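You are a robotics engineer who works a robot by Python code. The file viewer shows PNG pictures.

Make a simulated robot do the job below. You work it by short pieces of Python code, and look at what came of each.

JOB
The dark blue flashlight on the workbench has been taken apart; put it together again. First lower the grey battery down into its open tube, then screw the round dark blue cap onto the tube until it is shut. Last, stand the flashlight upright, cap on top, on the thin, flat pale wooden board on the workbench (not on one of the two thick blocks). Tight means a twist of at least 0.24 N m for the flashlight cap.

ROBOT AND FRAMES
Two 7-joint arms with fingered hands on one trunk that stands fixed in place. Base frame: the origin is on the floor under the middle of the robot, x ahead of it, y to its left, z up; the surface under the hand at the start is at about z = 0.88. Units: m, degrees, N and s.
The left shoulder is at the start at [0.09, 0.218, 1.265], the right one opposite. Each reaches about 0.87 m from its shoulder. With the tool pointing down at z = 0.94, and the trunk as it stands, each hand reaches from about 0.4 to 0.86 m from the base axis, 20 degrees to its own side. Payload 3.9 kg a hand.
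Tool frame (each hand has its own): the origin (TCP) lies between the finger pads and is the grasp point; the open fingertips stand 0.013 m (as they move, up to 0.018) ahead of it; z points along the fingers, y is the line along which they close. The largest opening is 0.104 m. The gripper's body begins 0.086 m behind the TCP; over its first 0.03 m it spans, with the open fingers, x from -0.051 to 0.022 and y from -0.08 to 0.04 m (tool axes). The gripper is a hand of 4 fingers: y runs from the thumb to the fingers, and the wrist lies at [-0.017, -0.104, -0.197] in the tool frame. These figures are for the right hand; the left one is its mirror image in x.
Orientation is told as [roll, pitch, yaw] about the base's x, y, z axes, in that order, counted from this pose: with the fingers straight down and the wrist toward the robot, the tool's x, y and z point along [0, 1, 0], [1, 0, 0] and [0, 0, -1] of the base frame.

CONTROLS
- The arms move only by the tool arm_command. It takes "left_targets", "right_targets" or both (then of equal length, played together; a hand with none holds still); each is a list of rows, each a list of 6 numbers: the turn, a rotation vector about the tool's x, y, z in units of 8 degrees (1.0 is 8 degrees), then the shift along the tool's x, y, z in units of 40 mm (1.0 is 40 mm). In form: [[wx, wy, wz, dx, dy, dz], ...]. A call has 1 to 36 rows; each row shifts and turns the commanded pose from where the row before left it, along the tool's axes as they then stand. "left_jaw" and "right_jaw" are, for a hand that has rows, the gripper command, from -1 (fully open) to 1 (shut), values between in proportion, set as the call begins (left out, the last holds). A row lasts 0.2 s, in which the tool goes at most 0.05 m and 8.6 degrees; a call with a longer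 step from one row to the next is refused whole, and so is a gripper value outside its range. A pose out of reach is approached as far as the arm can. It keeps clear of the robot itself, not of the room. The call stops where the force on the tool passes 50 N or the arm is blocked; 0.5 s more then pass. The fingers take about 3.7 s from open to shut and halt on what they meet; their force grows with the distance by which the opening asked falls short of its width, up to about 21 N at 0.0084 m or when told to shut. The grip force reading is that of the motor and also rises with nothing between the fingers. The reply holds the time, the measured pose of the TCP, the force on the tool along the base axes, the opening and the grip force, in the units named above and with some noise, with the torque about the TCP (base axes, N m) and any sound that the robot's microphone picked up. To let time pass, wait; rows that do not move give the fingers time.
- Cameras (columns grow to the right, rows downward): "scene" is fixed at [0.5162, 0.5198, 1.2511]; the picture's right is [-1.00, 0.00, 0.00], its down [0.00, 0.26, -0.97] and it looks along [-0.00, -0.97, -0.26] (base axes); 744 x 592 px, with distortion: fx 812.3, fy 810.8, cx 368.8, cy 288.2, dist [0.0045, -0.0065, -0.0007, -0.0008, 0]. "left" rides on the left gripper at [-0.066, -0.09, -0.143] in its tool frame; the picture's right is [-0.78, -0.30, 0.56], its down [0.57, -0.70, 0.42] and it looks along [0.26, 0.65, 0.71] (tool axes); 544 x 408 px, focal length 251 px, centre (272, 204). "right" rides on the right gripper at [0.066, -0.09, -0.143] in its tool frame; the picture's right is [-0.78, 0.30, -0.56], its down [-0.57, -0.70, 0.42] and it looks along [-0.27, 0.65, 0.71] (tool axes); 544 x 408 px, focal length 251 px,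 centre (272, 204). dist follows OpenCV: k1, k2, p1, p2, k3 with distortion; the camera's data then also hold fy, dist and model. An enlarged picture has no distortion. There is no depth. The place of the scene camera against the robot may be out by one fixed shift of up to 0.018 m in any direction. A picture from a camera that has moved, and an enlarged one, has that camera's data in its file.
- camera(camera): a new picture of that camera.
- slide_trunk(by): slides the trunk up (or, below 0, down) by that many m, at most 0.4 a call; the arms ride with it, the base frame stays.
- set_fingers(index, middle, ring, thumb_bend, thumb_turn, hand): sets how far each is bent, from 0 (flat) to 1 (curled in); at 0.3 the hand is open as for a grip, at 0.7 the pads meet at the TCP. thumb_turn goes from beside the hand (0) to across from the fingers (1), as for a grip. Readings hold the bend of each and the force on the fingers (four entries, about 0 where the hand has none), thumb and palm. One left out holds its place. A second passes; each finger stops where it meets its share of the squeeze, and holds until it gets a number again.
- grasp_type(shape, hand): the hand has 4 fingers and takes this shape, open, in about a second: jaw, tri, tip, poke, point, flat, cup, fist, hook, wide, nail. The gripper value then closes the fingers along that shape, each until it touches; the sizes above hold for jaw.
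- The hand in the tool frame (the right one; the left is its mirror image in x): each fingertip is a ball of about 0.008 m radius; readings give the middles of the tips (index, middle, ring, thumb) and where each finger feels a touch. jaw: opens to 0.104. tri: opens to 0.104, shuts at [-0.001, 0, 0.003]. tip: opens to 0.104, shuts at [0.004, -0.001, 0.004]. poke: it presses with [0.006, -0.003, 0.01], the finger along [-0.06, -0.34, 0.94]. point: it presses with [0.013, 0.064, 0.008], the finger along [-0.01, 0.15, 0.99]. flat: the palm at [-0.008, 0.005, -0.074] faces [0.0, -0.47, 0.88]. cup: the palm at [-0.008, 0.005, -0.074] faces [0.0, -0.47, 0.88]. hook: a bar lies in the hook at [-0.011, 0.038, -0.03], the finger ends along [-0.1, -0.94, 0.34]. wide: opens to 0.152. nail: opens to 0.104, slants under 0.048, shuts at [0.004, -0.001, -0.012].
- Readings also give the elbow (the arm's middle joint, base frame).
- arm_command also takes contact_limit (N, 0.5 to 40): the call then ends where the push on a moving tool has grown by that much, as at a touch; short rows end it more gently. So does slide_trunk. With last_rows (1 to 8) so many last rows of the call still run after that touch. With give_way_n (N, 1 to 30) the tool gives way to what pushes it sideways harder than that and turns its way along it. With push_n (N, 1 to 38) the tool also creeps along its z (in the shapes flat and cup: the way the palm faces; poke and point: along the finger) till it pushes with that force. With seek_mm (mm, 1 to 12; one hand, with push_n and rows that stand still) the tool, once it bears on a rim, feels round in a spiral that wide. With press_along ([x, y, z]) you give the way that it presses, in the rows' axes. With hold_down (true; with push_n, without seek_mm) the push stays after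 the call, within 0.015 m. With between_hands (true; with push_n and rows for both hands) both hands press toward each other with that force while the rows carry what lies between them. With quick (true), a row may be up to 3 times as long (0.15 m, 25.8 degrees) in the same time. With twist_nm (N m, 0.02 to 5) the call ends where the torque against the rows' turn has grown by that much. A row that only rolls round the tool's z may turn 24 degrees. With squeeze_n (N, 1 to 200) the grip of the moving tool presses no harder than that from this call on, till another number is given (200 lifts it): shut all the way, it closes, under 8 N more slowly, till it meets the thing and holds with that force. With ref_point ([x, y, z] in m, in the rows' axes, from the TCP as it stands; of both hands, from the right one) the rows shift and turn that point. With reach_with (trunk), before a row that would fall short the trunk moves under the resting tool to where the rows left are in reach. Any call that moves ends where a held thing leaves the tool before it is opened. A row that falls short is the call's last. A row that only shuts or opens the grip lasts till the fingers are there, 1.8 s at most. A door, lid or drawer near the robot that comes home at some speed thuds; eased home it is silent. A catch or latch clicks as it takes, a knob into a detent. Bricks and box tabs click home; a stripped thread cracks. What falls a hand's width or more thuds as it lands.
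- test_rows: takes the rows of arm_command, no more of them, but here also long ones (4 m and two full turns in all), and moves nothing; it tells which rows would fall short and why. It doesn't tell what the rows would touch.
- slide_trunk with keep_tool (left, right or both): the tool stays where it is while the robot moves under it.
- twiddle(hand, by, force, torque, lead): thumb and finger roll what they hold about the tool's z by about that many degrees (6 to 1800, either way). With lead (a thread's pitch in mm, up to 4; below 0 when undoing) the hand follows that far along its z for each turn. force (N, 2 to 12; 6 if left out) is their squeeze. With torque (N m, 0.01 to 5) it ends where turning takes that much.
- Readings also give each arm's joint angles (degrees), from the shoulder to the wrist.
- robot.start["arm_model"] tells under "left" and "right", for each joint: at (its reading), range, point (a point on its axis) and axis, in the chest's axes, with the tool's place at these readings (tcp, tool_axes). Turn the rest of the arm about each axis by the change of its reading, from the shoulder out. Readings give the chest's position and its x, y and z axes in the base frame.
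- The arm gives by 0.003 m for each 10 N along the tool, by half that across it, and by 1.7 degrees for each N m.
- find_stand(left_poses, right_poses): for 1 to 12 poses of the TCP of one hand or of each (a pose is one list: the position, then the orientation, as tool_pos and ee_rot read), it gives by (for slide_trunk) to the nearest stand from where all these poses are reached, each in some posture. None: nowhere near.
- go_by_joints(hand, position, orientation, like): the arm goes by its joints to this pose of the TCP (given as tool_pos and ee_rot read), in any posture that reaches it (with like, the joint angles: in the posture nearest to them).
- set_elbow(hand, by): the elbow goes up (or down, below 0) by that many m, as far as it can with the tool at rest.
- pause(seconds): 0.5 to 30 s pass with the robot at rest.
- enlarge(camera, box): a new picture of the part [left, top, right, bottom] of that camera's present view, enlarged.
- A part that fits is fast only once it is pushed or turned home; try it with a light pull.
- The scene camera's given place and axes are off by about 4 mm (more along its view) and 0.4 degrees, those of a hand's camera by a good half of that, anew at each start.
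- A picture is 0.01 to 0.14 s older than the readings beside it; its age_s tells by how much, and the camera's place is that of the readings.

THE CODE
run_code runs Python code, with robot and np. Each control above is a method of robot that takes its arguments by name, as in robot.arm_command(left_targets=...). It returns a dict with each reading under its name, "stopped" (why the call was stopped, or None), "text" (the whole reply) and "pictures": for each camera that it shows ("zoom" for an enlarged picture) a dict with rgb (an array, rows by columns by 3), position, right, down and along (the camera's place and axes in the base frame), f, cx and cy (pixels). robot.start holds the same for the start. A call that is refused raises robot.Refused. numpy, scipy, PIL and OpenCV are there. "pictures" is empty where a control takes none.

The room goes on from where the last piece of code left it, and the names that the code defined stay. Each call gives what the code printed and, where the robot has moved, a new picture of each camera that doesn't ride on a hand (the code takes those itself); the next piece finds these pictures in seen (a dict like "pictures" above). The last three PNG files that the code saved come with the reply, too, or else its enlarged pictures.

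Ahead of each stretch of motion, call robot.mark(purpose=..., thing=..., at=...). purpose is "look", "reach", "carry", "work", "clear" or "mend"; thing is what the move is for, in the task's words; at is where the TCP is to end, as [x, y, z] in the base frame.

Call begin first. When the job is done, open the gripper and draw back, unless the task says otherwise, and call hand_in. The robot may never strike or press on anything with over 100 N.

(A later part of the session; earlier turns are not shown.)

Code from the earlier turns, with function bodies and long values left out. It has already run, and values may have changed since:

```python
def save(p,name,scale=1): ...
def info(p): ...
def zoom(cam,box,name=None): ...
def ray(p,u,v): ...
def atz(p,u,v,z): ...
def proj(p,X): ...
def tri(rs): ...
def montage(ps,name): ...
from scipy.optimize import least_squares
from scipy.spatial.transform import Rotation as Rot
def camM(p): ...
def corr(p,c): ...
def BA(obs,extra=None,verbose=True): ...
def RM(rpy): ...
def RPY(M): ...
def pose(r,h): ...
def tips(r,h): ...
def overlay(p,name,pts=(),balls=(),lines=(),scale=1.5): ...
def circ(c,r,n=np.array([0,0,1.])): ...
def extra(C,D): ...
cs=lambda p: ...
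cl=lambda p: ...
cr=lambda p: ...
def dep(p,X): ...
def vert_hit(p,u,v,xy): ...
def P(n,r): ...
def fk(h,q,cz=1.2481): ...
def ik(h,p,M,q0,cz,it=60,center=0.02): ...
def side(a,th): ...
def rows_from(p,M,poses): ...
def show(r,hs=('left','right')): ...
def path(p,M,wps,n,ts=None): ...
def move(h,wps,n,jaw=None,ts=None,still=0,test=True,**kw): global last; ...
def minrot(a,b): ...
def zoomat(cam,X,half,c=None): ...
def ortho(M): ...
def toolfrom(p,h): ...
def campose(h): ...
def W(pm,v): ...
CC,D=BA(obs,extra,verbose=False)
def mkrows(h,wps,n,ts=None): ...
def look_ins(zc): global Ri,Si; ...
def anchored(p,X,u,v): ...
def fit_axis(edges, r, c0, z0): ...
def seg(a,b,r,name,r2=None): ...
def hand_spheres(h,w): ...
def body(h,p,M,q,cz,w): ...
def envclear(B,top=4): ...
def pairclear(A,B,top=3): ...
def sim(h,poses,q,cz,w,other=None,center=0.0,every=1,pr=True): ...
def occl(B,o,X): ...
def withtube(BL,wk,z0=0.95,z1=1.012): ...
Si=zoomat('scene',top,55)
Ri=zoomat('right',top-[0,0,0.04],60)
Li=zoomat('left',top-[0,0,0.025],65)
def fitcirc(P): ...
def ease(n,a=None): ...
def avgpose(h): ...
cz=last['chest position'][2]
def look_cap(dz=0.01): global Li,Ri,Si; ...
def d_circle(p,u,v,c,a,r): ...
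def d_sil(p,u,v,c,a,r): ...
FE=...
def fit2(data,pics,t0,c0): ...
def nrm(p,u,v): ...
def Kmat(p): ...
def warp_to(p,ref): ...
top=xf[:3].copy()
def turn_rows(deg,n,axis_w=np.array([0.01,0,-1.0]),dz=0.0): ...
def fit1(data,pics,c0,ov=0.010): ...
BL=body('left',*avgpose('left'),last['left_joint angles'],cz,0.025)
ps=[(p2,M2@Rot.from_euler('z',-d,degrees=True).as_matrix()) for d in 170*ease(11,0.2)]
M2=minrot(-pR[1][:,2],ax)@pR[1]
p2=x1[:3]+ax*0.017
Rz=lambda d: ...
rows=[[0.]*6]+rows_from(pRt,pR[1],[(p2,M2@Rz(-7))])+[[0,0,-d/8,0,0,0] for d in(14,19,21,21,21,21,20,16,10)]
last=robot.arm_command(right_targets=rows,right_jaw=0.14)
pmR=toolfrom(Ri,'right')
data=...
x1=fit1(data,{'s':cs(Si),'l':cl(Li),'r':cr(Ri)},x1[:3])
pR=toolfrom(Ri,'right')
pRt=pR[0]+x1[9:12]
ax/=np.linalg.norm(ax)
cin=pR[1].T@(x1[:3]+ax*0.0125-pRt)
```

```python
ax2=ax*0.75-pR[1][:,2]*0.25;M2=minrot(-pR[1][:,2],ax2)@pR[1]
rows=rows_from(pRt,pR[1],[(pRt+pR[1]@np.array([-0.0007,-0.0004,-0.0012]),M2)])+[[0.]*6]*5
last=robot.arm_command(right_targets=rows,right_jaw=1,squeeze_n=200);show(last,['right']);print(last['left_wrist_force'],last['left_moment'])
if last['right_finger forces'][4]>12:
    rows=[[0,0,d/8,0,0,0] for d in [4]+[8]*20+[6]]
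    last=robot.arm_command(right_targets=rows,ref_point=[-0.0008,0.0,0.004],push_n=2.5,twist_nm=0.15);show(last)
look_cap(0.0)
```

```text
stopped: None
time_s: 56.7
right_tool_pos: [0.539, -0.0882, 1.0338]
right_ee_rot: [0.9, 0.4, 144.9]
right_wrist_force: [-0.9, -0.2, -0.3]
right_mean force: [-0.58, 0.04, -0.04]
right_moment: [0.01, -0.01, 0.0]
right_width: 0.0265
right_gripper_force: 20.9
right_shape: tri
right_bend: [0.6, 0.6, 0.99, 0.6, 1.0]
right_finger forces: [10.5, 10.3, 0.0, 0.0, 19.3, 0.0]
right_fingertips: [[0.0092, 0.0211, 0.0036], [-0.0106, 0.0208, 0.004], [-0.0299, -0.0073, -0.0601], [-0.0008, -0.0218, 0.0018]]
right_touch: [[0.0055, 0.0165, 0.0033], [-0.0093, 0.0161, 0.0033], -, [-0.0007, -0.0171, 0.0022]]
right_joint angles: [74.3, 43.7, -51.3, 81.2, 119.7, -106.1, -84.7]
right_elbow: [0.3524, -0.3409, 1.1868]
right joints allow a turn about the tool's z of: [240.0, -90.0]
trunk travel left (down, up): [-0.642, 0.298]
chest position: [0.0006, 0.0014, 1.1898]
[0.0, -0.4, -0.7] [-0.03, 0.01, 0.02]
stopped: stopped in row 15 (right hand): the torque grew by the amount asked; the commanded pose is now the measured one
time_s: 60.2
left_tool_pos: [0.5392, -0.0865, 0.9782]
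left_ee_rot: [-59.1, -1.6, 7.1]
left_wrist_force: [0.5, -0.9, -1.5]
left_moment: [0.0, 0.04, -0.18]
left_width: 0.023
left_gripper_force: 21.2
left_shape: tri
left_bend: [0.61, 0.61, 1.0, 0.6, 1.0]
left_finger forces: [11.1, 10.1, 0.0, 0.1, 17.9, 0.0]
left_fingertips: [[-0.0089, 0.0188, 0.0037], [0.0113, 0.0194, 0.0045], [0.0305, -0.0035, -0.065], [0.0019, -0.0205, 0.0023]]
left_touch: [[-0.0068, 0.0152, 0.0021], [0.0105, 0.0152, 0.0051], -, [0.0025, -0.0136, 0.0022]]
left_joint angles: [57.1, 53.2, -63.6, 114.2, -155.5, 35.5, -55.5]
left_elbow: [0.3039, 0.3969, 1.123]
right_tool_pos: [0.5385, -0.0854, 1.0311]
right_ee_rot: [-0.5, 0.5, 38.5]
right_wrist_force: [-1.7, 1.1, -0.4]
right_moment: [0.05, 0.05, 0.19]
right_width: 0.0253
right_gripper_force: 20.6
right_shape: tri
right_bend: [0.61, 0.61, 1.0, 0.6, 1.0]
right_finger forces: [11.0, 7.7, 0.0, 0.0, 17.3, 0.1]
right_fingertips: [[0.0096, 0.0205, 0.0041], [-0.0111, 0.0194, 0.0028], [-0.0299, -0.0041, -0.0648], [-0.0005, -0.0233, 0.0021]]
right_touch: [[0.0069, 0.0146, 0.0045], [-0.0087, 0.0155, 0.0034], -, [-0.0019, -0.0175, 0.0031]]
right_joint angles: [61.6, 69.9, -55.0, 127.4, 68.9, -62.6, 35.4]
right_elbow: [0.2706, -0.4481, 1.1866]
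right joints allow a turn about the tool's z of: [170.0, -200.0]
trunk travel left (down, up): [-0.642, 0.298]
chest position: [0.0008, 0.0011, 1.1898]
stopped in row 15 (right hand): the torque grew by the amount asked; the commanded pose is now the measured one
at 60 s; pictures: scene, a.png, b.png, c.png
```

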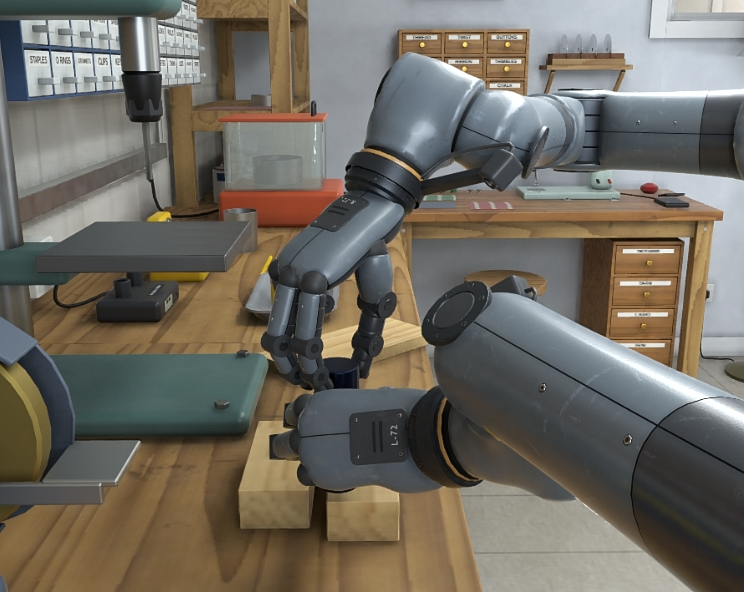

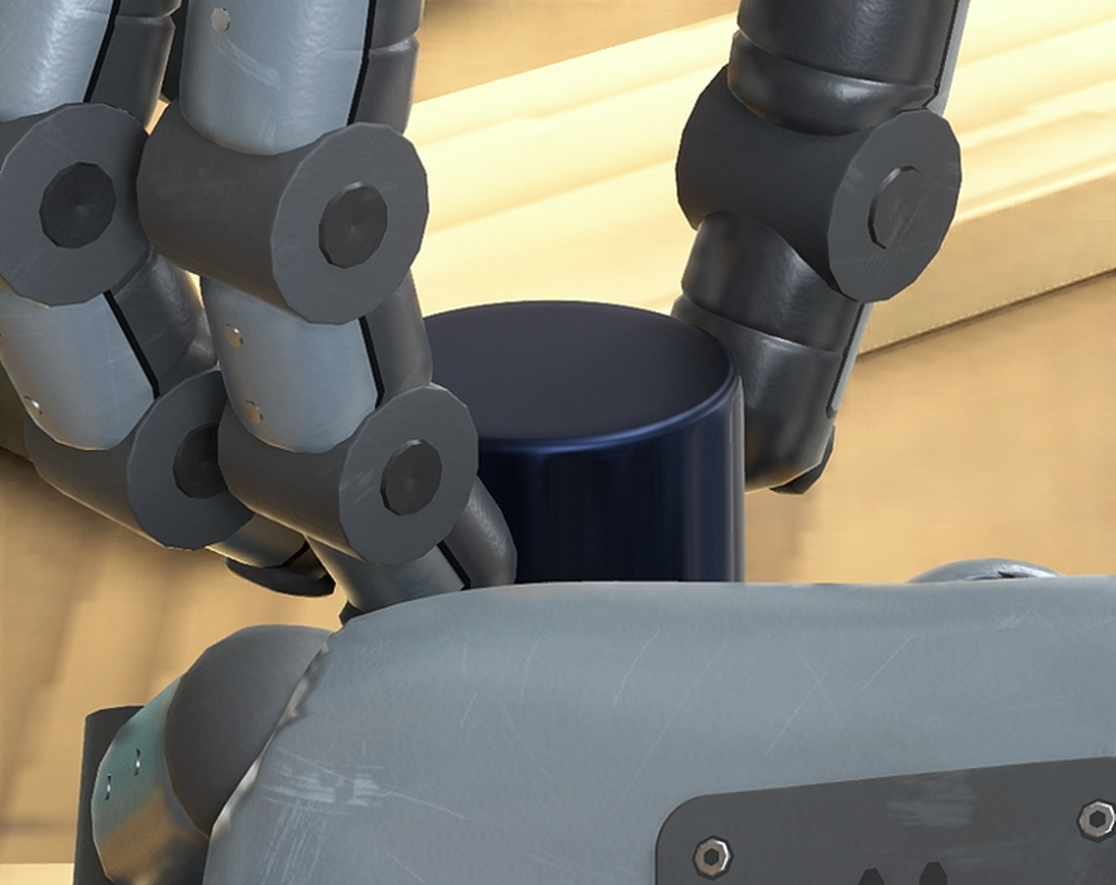

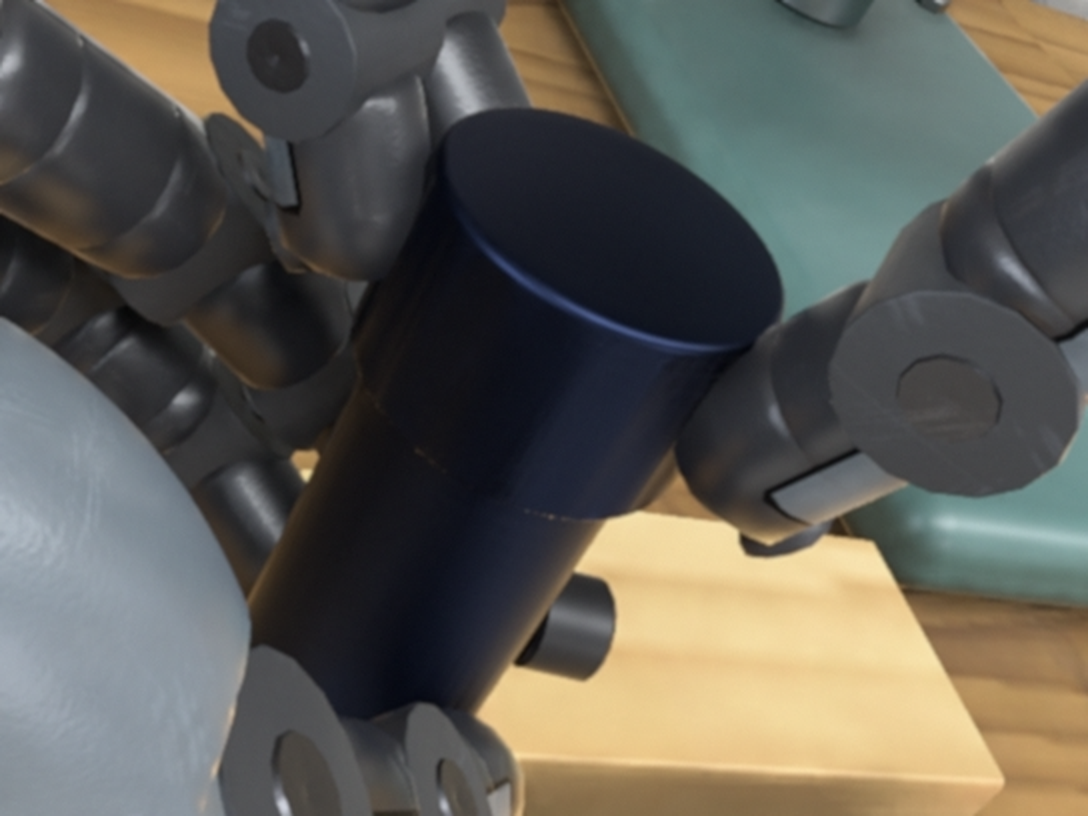

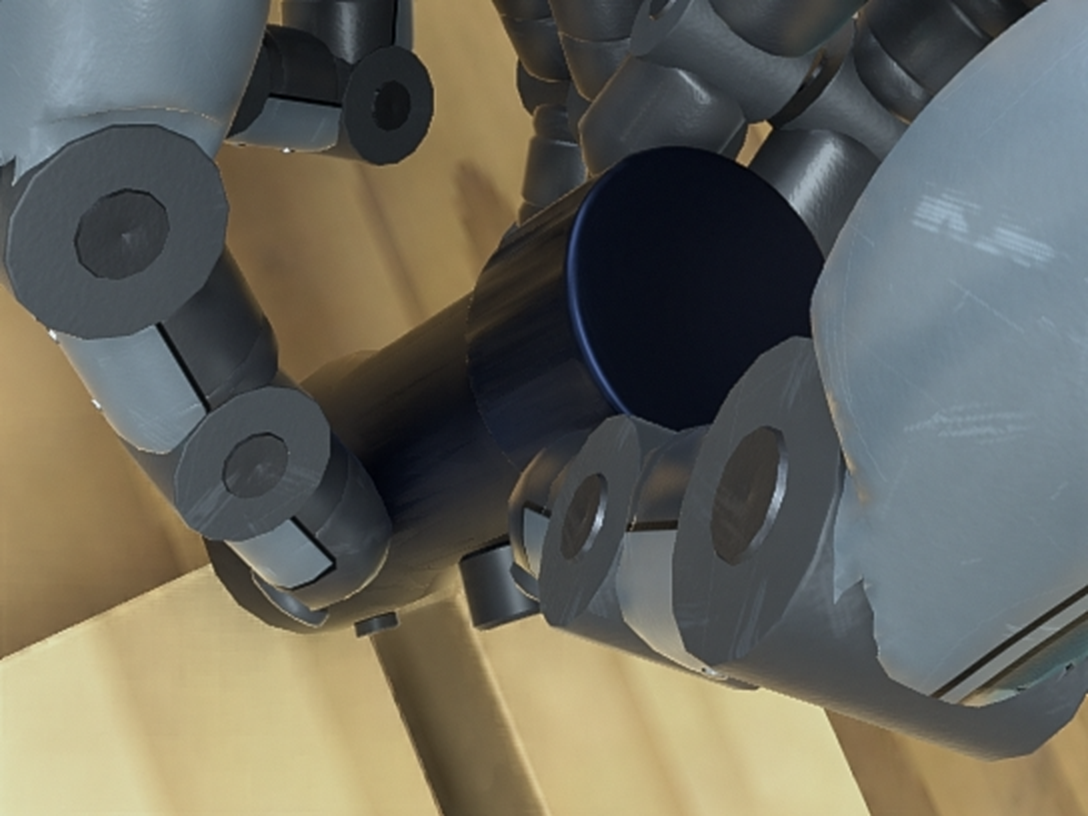

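```python
rows=[[0,0,2/8,0,0,0]]*8
last=robot.arm_command(right_targets=rows,ref_point=[-0.0008,0.0,0.004],twist_nm=0.14);show(last)
look_cap(0.0)
```

```text
stopped: None
time_s: 63.6
left_tool_pos: [0.539, -0.0862, 0.9784]
left_ee_rot: [-59.0, -1.7, 6.8]
left_wrist_force: [1.0, -2.2, -1.3]
left_moment: [0.05, 0.03, -0.36]
left_width: 0.0236
left_gripper_force: 21.0
left_shape: tri
left_bend: [0.62, 0.61, 1.0, 0.6, 1.0]
left_finger forces: [12.7, 10.3, 0.1, 0.0, 19.5, 0.0]
left_fingertips: [[-0.0084, 0.0192, 0.0038], [0.0113, 0.0194, 0.0045], [0.0305, -0.0035, -0.065], [-0.0006, -0.0198, 0.0014]]
left_touch: [[-0.0077, 0.0151, 0.0012], [0.0119, 0.0144, 0.0039], -, [0.0006, -0.0135, 0.0016]]
left_joint angles: [57.3, 53.3, -63.7, 114.1, -155.3, 35.2, -55.8]
left_elbow: [0.3044, 0.4005, 1.1249]
right_tool_pos: [0.5387, -0.085, 1.0315]
right_ee_rot: [-0.6, 0.2, 22.8]
right_wrist_force: [-0.6, 1.6, 1.3]
right_moment: [0.05, 0.03, 0.38]
right_width: 0.0249
right_gripper_force: 21.6
right_shape: tri
right_bend: [0.61, 0.61, 1.0, 0.6, 1.0]
right_finger forces: [12.2, 8.5, 0.0, 0.0, 18.8, 0.0]
right_fingertips: [[0.0093, 0.0191, 0.0035], [-0.0113, 0.0206, 0.003], [-0.0299, -0.0041, -0.0648], [-0.0013, -0.0217, 0.0017]]
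right_touch: [[0.0069, 0.0145, 0.0044], [-0.0088, 0.0153, 0.0031], -, [-0.0014, -0.0172, 0.0019]]
right_joint angles: [61.8, 67.7, -56.7, 129.7, 58.1, -70.5, 55.2]
right_elbow: [0.273, -0.4436, 1.1813]
right joints allow a turn about the tool's z of: [120.0, -210.0]
trunk travel left (down, up): [-0.642, 0.298]
chest position: [0.0005, 0.0013, 1.1898]
at 64 s; pictures: scene, a.png, b.png, c.png
```

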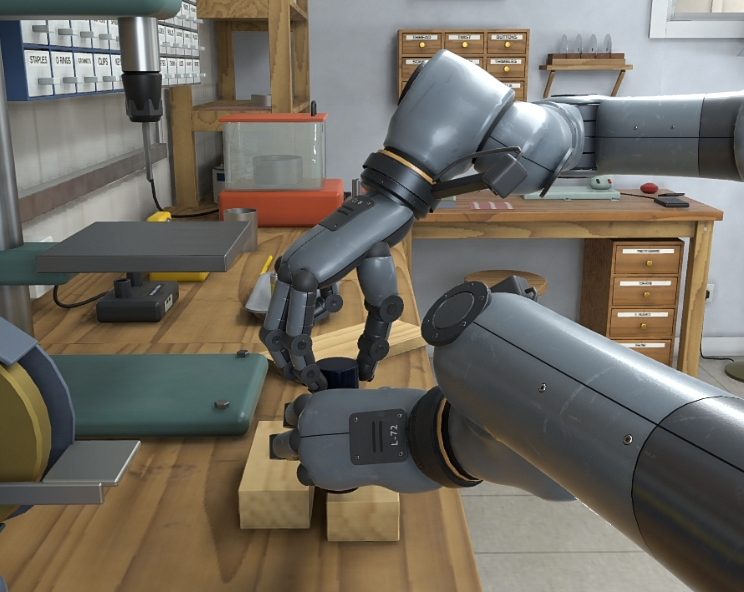

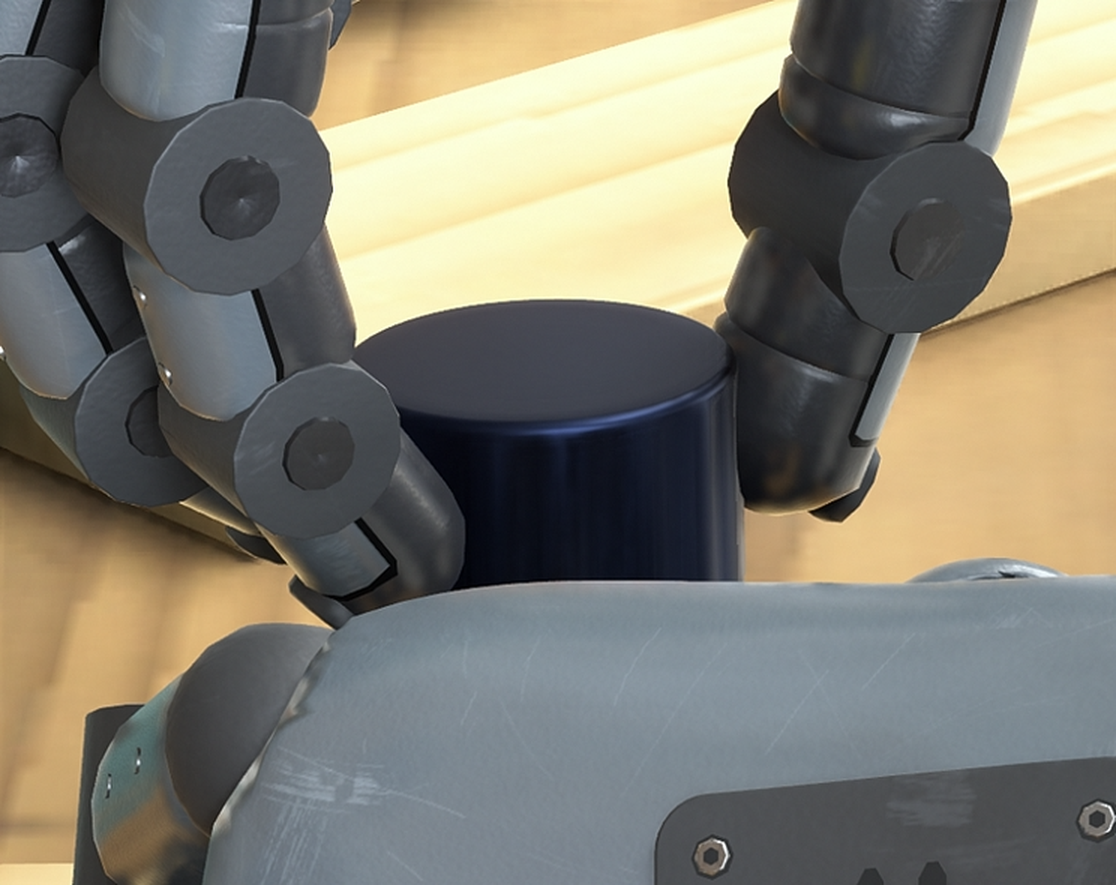

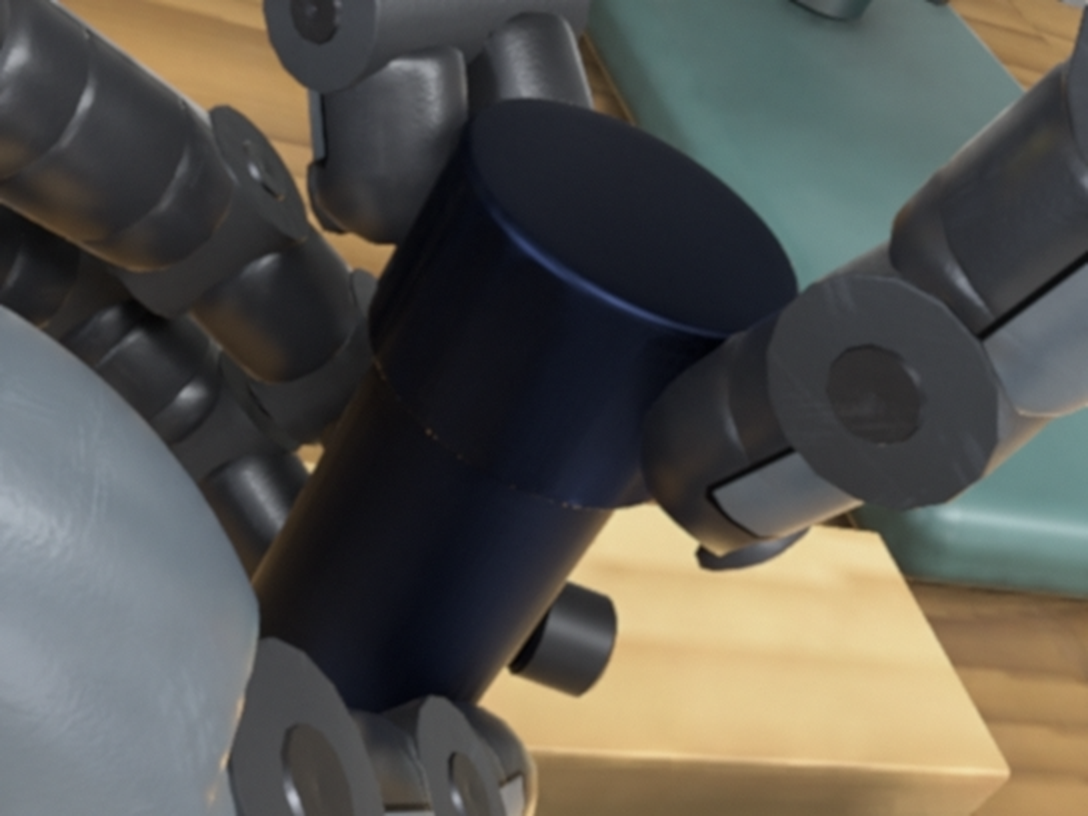

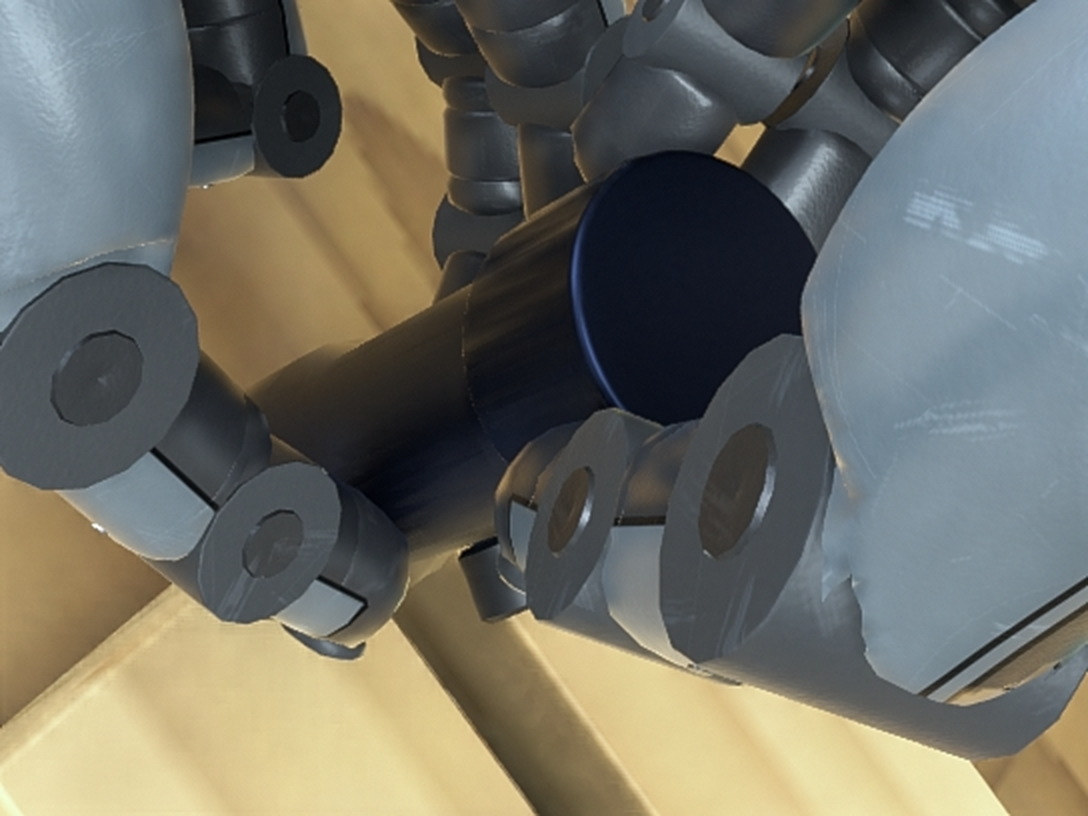

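```python
pL=avgpose('left')
robot.mark(purpose='clear',thing='flashlight tube',at=[float(v) for v in pL[0]])
last=robot.arm_command(left_targets=[[0.]*6],left_jaw=-0.3);show(last)
look_cap(-0.02)
```

```text
stopped: None
time_s: 65.2
left_tool_pos: [0.5383, -0.0857, 0.9794]
left_ee_rot: [-59.1, -1.8, 7.4]
left_wrist_force: [0.0, -1.0, 0.8]
left_mean force: [-0.02, -0.28, -0.67]
left_moment: [-0.01, -0.01, -0.02]
left_width: 0.0654
left_gripper_force: 0.0
left_shape: tri
left_bend: [0.44, 0.44, 0.95, 0.46, 0.99]
left_finger forces: [0.0, 0.1, 0.1, 0.0, 0.0, 0.0]
left_fingertips: [[-0.0105, 0.0409, 0.004], [0.0113, 0.0417, 0.0041], [0.0296, -0.0076, -0.0539], [-0.0007, -0.0436, 0.0024]]
left_joint angles: [56.9, 53.2, -63.3, 114.5, -155.9, 36.0, -55.2]
left_elbow: [0.3051, 0.4009, 1.1222]
right_tool_pos: [0.54, -0.0859, 1.0309]
right_ee_rot: [-0.5, 0.2, 22.2]
right_wrist_force: [-0.2, 0.2, 0.4]
right_mean force: [-0.41, 0.37, 0.03]
right_moment: [-0.02, 0.02, 0.02]
right_width: 0.0268
right_gripper_force: 14.9
right_shape: tri
right_bend: [0.6, 0.61, 1.0, 0.6, 1.0]
right_finger forces: [7.5, 7.8, 0.0, 0.0, 13.1, 0.0]
right_fingertips: [[0.0081, 0.021, 0.0044], [-0.0113, 0.0206, 0.003], [-0.0299, -0.0041, -0.0648], [0.0023, -0.0217, 0.0031]]
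right_touch: [[0.007, 0.0166, 0.0049], [-0.0082, 0.0163, 0.0026], -, [0.0008, -0.0164, 0.0019]]
right_joint angles: [61.8, 67.6, -56.8, 129.8, 57.7, -70.8, 55.9]
right_elbow: [0.273, -0.4436, 1.1813]
left joints allow a turn about the tool's z of: [160.0, -360.0]
trunk travel left (down, up): [-0.642, 0.298]
chest position: [0.0006, 0.0013, 1.1898]
at 65 s; pictures: scene, a.png, b.png, c.png
```

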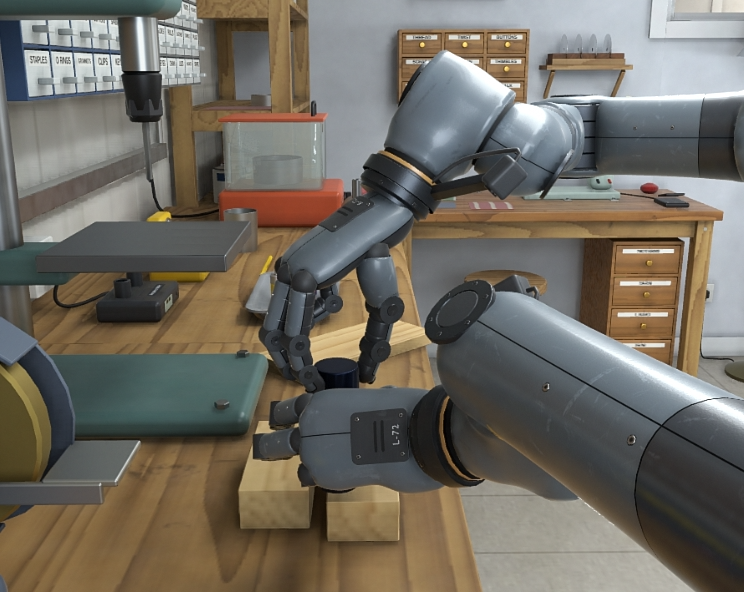

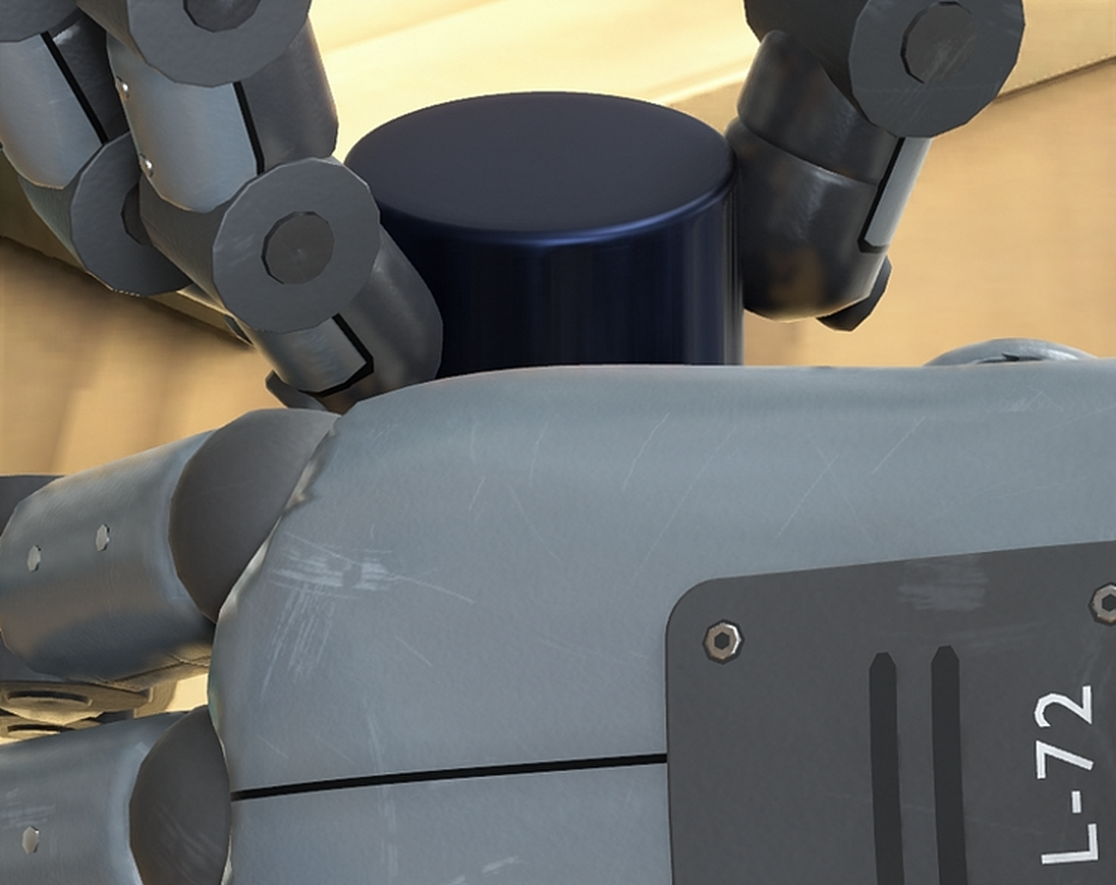

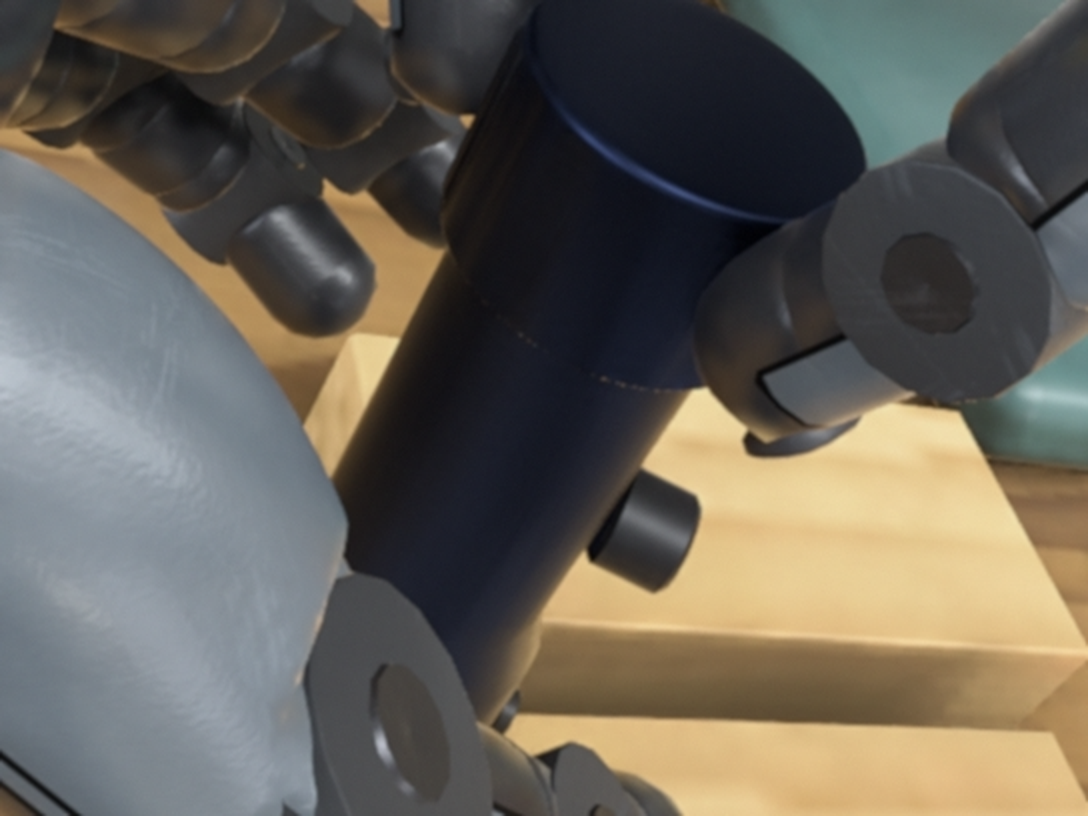

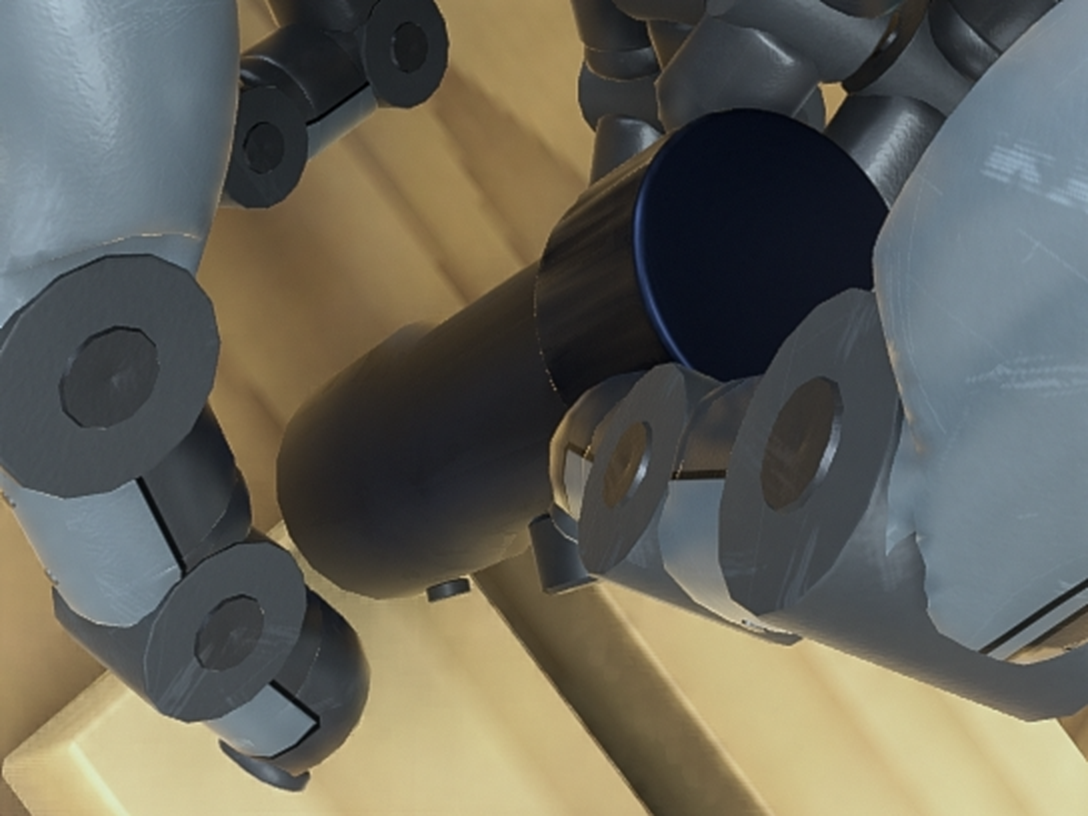

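```python
data={('s','ctop'):[(370,130),(420,106),(480,94),(550,91),(620,96),(680,112),(720,137)],('s','chi'):[(400,215),(470,235),(545,240),(625,232),(700,205)],
('s','csil'):[(739,190),(743,360)],
('r','tsil'):[(537,262),(490,293),(440,324)],('r','tbot'):[(292,417),(277,470),(284,523),(318,570),(370,597)],
('r','ctop'):[(700,118),(750,108),(800,122),(850,160),(882,203)],('r','chi'):[(655,160),(639,215),(643,270),(662,325),(690,362)],('r','cbot'):[(548,243),(535,290),(538,340),(556,390)],('r','csil'):[(660,140),(585,192)],
('l','chi'):[(533,60),(565,115),(620,165),(690,200),(760,218)],('l','ctop'):[(730,17),(790,55),(840,105),(864,155)],('l','cbot'):[(455,262),(485,302),(535,347),(600,378),(660,389),(700,387)],('l','csil'):[(527,20),(455,162)],
('l','tsil'):[(445,252),(398,342),(333,477),(690,392),(640,467),(585,552),(542,615)]}
x1=fit1(data,{'s':cs(Si),'l':cl(Li),'r':cr(Ri)},x1[:3],0.011)
pR=toolfrom(Ri,'right');pRt=pR[0]+x1[9:12];ax=np.r_[x1[3:5],1];ax/=np.linalg.norm(ax)
foot=pR[1].T@(x1[:3]-ax*0.080-pRt);axt=pR[1].T@ax;print('foot in tool',foot,np.degrees(axt))
bd=(D['bd1']+D['bd3'])/2;print(bd)
Mp=minrot(ax,[0,0,1])@pR[1];pe=bd+[0,0,0.012]-Mp@foot;print(pe,RPY(Mp))
wpR=[(pRt+[0.006,-0.06,0.012],pR[1]),([0.542,-0.25,1.05],Mp),([pe[0],pe[1]+0.03,1.03],Mp),(pe,Mp)]
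plR=path(pRt,pR[1],wpR,18)
pL=avgpose('left');plL=path(*pL,[(pL[0]+[-0.006,0.04,0.002],pL[1]),(pL[0]+[-0.07,0.10,0.02],pL[1])],12);plL+=[plL[-1]]*6
ql=last['left_joint angles'];qr=last['right_joint angles']
for a,b in list(zip(plL,plR)):
    ql=sim('left',[a],ql,cz,0.07,pr=False);qr=sim('right',[b],qr,cz,0.03,pr=False);A=body('left',*a,ql,cz,0.08);B=body('right',*b,qr,cz,0.027)
    print(np.round(ql),np.round(qr),envclear(A,1),envclear(B,1),pairclear(A,B,1))
rowsR=rows_from(pRt,pR[1],plR);rowsL=rows_from(*pL,plL)
print(robot.test_rows(left_targets=rowsL,right_targets=rowsR)['text'])
```

```text
rms 0.86 cap bottom [ 0.5401 -0.0855  1.0163] [0.7347 0.7815] overlap 0.01152333871929232 cam [ 0.1949 -0.5229  0.0074 -0.828   0.1992  0.8749]
foot in tool [-0.0008 -0.0006  0.0963] [ -0.1078   0.8479 -57.2894]
[ 0.5374 -0.5446  0.8986]
[ 0.5362 -0.544   1.0069] [-0.1079 -0.8479 22.3713]
[  57.   54.  -63.  115. -155.   36.  -55.] [ 62.  69. -56. 130.  59. -71.  55.] [(51, 'B', 'thumb')] [(105, 'A', 'middle')] [(('index', 'index'), 17)]
[  57.   56.  -63.  115. -155.   35.  -55.] [ 61.  71. -55. 130.  60. -70.  54.] [(52, 'B', 'thumb')] [(107, 'A', 'middle')] [(('index', 'index'), 30)]
[  56.   58.  -63.  117. -154.   34.  -56.] [ 60.  74. -53. 130.  63. -68.  51.] [(54, 'B', 'thumb')] [(112, 'A', 'middle')] [(('index', 'index'), 52)]
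[  56.   61.  -63.  118. -153.   32.  -56.] [ 58.  79. -51. 131.  66. -65.  47.] [(60, 'B', 'thumb')] [(115, 'A', 'middle')] [(('index', 'index'), 85)]
[  55.   63.  -63.  120. -153.   31.  -55.] [ 55.  86. -49. 131.  71. -61.  43.] [(67, 'B', 'thumb')] [(96, 'dtable', 'ring')] [(('index', 'index'), 124)]
[  54.   66.  -62.  122. -153.   30.  -55.] [ 52.  92. -47. 131.  75. -56.  38.] [(76, 'B', 'thumb')] [(75, 'dtable', 'ring')] [(('index', 'index'), 165)]
[  53.   69.  -62.  124. -152.   30.  -55.] [ 50.  98. -46. 130.  81. -51.  32.] [(84, 'bench', 'ring')] [(65, 'dtable', 'ring')] [(('index', 'index'), 206)]
[  52.   72.  -61.  127. -153.   29.  -54.] [ 48. 102. -45. 128.  87. -48.  26.] [(87, 'bench', 'ring')] [(60, 'dtable', 'middle')] [(('index', 'index'), 247)]
[  51.   75.  -60.  130. -153.   29.  -53.] [ 47. 106. -45. 125.  93. -45.  18.] [(91, 'bench', 'ring')] [(60, 'dtable', 'middle')] [(('index', 'index'), 289)]
[  50.   78.  -59.  133. -153.   29.  -52.] [ 46. 109. -46. 122. 100. -43.  10.] [(94, 'bench', 'ring')] [(61, 'dtable', 'middle')] [(('index', 'index'), 330)]
[  49.   79.  -58.  135. -153.   29.  -51.] [ 45. 111. -47. 118. 107. -42.   1.] [(96, 'bench', 'ring')] [(62, 'dtable', 'middle')] [(('index', 'index'), 367)]
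[  49.   80.  -57.  135. -154.   29.  -50.] [ 44. 112. -48. 113. 113. -42.  -7.] [(97, 'bench', 'ring')] [(63, 'dtable', 'middle')] [(('index', 'index'), 401)]
[  49.   80.  -57.  135. -154.   29.  -50.] [ 44. 112. -49. 108. 118. -43. -15.] [(97, 'bench', 'ring')] [(64, 'dtable', 'middle')] [(('index', 'index'), 433)]
[  49.   80.  -57.  135. -154.   29.  -50.] [ 44. 111. -50. 102. 122. -45. -22.] [(97, 'bench', 'ring')] [(64, 'dtable', 'middle')] [(('index', 'index'), 464)]
[  49.   80.  -57.  135. -154.   29.  -50.] [ 44. 110. -51.  97. 125. -47. -28.] [(97, 'bench', 'ring')] [(71, 'dtable', 'middle')] [(('index', 'index'), 489)]
[  49.   80.  -57.  135. -154.   29.  -50.] [ 43. 109. -52.  93. 127. -47. -31.] [(97, 'bench', 'ring')] [(80, 'dtable', 'middle')] [(('thumb', 'cam'), 503)]
[  49.   80.  -57.  135. -154.   29.  -50.] [ 43. 108. -52.  91. 127. -47. -34.] [(97, 'bench', 'ring')] [(87, 'dtable', 'middle')] [(('thumb', 'cam'), 509)]
[  49.   80.  -57.  135. -154.   29.  -50.] [ 42. 107. -52.  90. 128. -47. -35.] [(97, 'bench', 'ring')] [(90, 'dtable', 'middle')] [(('thumb', 'cam'), 512)]
every row is in reach
left fingertips at the last pose, as now bent (base frame): [[0.51, 0.01, 1.008], [0.51, 0.022, 0.989], [0.454, 0.074, 1.001], [0.426, 0.007, 0.997]]
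right fingertips at the last pose, as now bent (base frame): [[0.55, -0.529, 1.005], [0.558, -0.548, 1.006], [0.541, -0.574, 1.074], [0.513, -0.552, 1.005]]
at 65 s; pictures: scene
```

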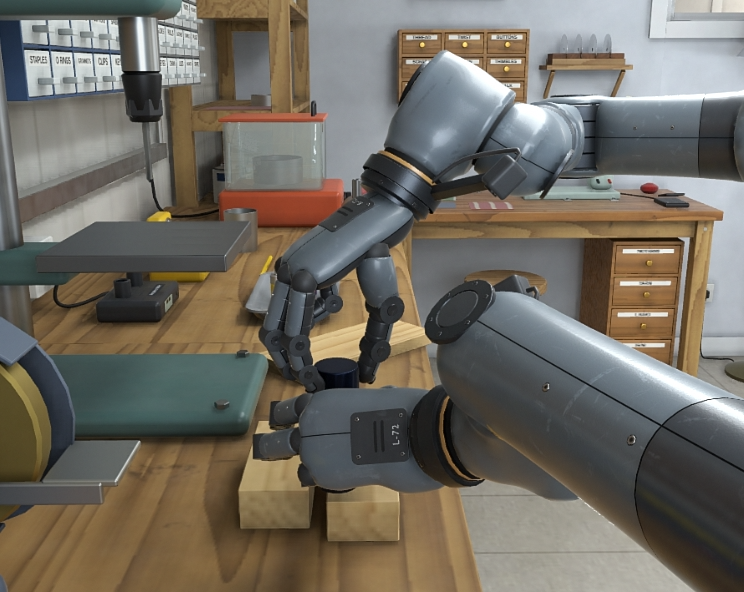

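```python
robot.mark(purpose='carry',thing='flashlight',at=[float(pe[0]),float(pe[1]),0.995])
last=robot.arm_command(left_targets=rowsL,right_targets=rowsR,left_jaw=-1);show(last)
Si=zoomat('scene',bd+[0,0,0.05],85);overlay(cs(Si),'a.png',lines=[[bd,bd+[0,0,0.13]],circ(bd,0.0165)])
Ri=zoomat('right',bd+[0,0,0.03],110);overlay(cr(Ri),'b.png',lines=[[bd,bd+[0,0,0.113]],circ(bd,0.0165)],scale=2)
```

```text
stopped: None
time_s: 69.3
left_tool_pos: [0.4685, 0.0132, 0.9974]
left_ee_rot: [-59.1, -1.8, 7.4]
left_wrist_force: [0.0, -0.5, 0.7]
left_moment: [0.01, 0.0, -0.02]
left_width: 0.1025
left_gripper_force: 0.1
left_shape: tri
left_bend: [0.33, 0.3, 0.95, 0.3, 0.97]
left_finger forces: [0.0, 0.1, 0.0, 0.1, 0.0, 0.0]
left_fingertips: [[-0.0116, 0.0556, 0.0034], [0.0108, 0.0596, 0.0047], [0.0296, -0.0076, -0.0539], [-0.0004, -0.0598, 0.0004]]
left_joint angles: [41.4, 77.7, -51.2, 134.4, -151.1, 29.5, -56.5]
left_elbow: [0.2092, 0.4862, 1.1611]
right_tool_pos: [0.5358, -0.5454, 1.0096]
right_ee_rot: [-0.4, -0.7, 22.0]
right_wrist_force: [-0.3, 0.8, -1.5]
right_moment: [-0.03, 0.01, 0.01]
right_width: 0.0252
right_gripper_force: 21.2
right_shape: tri
right_bend: [0.61, 0.6, 1.0, 0.6, 1.0]
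right_finger forces: [10.2, 10.1, 0.0, 0.0, 18.3, 0.1]
right_fingertips: [[0.0091, 0.0199, 0.0038], [-0.0113, 0.0212, 0.004], [-0.0299, -0.0041, -0.0648], [-0.0007, -0.0229, 0.0031]]
right_touch: [[0.007, 0.015, 0.0037], [-0.0085, 0.0161, 0.0049], -, [-0.0004, -0.017, 0.003]]
right_joint angles: [42.6, 107.7, -53.1, 91.1, 127.6, -46.4, -34.1]
right_elbow: [0.111, -0.5005, 1.2764]
left joints allow a turn about the tool's z of: [150.0, -360.0]
right joints allow a turn about the tool's z of: [210.0, -80.0]
trunk travel left (down, up): [-0.642, 0.298]
chest position: [0.0005, 0.0012, 1.19]
at 69 s; pictures: scene, a.png, b.png
```

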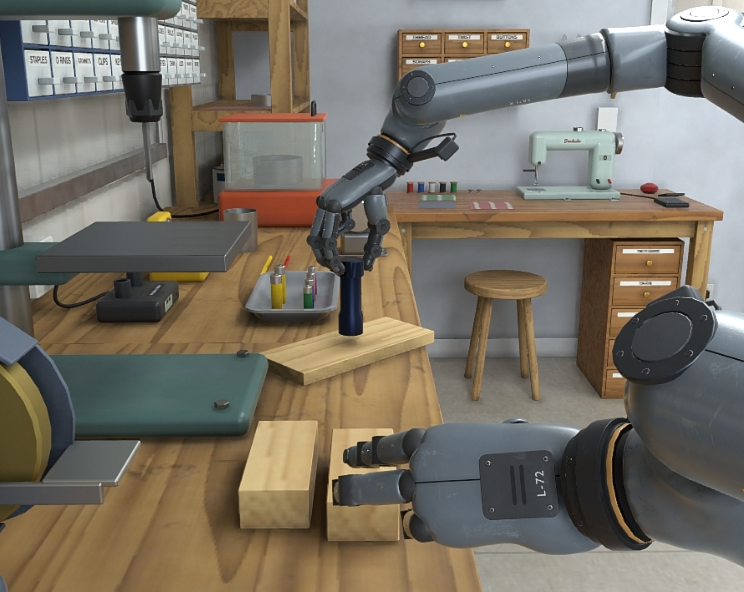

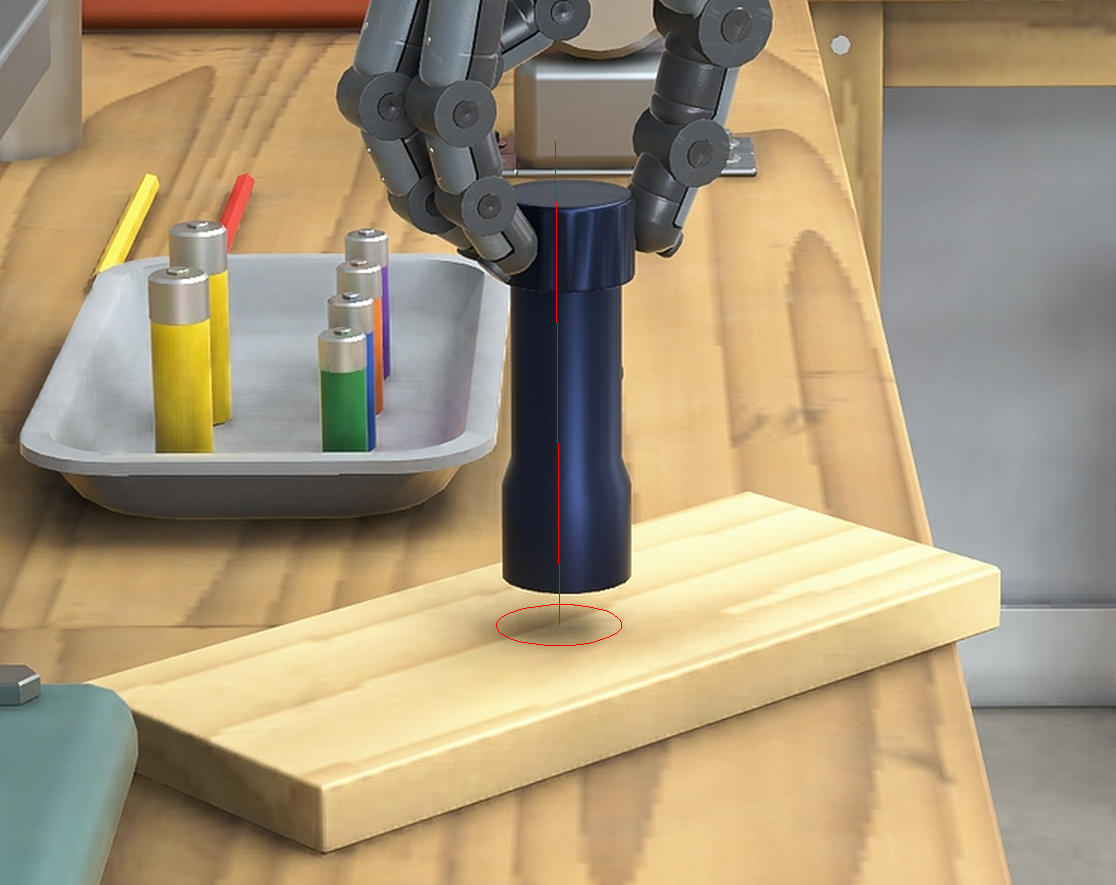

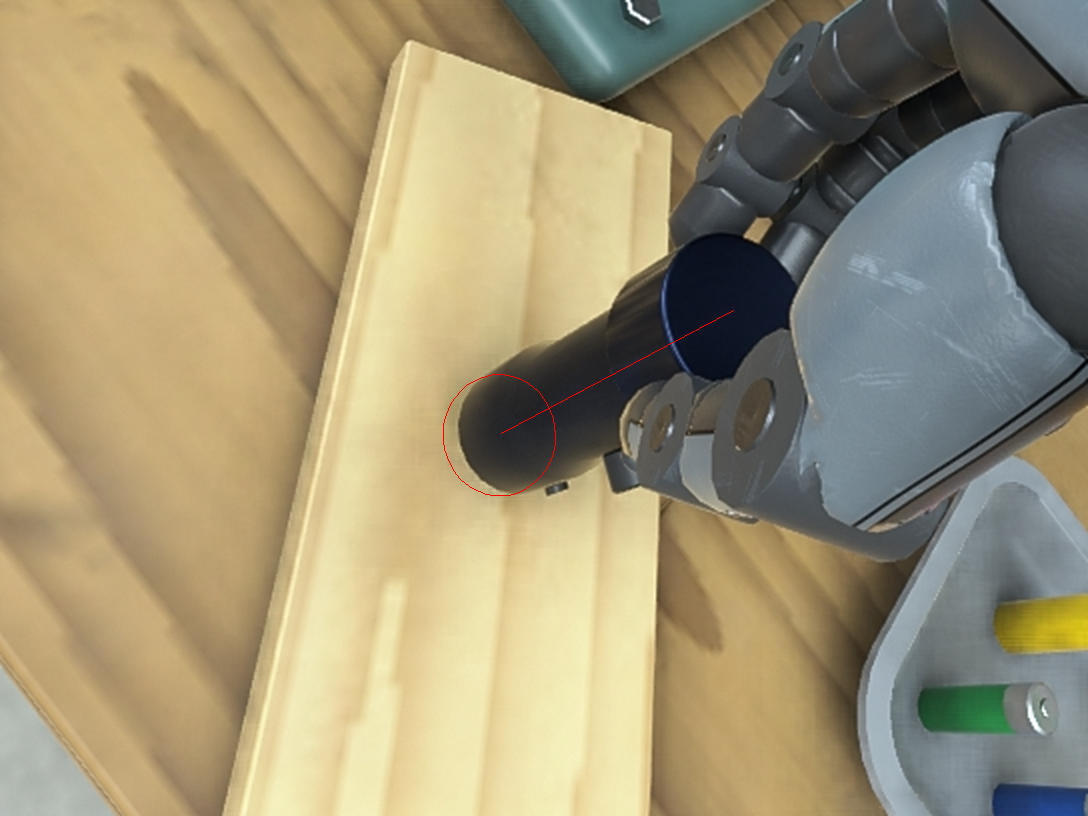

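```python
pR=avgpose('right')
ps=[(pR[0]-[0,0,d/1000],pR[1]) for d in(3,7,10,12,13.5,15,16.5,18,19.5,21)]
last=robot.arm_command(right_targets=rows_from(*pR,ps),contact_limit=2.5);show(last,['right'])
Si=zoomat('scene',bd+[0,0,0.05],85);overlay(cs(Si),'a.png',lines=[[bd,bd+[0,0,0.13]],circ(bd,0.0165)])
```

```text
stopped: stopped in row 8 (right hand): the force on the tool changed by as much as was asked; the commanded pose now lies on the row's line, as far along as the tool got
time_s: 71.4
right_tool_pos: [0.5342, -0.5452, 0.9941]
right_ee_rot: [-0.4, -0.6, 22.0]
right_wrist_force: [0.8, 0.2, -1.0]
right_moment: [-0.01, -0.01, -0.02]
right_width: 0.0252
right_gripper_force: 20.4
right_shape: tri
right_bend: [0.61, 0.6, 1.0, 0.6, 1.0]
right_finger forces: [9.8, 10.9, 0.0, 0.0, 19.1, 0.1]
right_fingertips: [[0.0091, 0.0199, 0.0038], [-0.0113, 0.0212, 0.004], [-0.0299, -0.0041, -0.0648], [-0.0003, -0.0221, 0.0023]]
right_touch: [[0.0073, 0.0141, 0.0041], [-0.0081, 0.017, 0.004], -, [-0.002, -0.0171, 0.0022]]
right_joint angles: [41.6, 106.7, -53.5, 91.0, 127.2, -45.0, -34.5]
right_elbow: [0.114, -0.4997, 1.2742]
right joints allow a turn about the tool's z of: [210.0, -80.0]
trunk travel left (down, up): [-0.642, 0.298]
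chest position: [0.0004, 0.0012, 1.1899]
stopped in row 8 (right hand): the force on the tool changed by as much as was asked; the commanded pose now lies on the row's line, as far along as the tool got
at 71 s; pictures: scene, a.png
```

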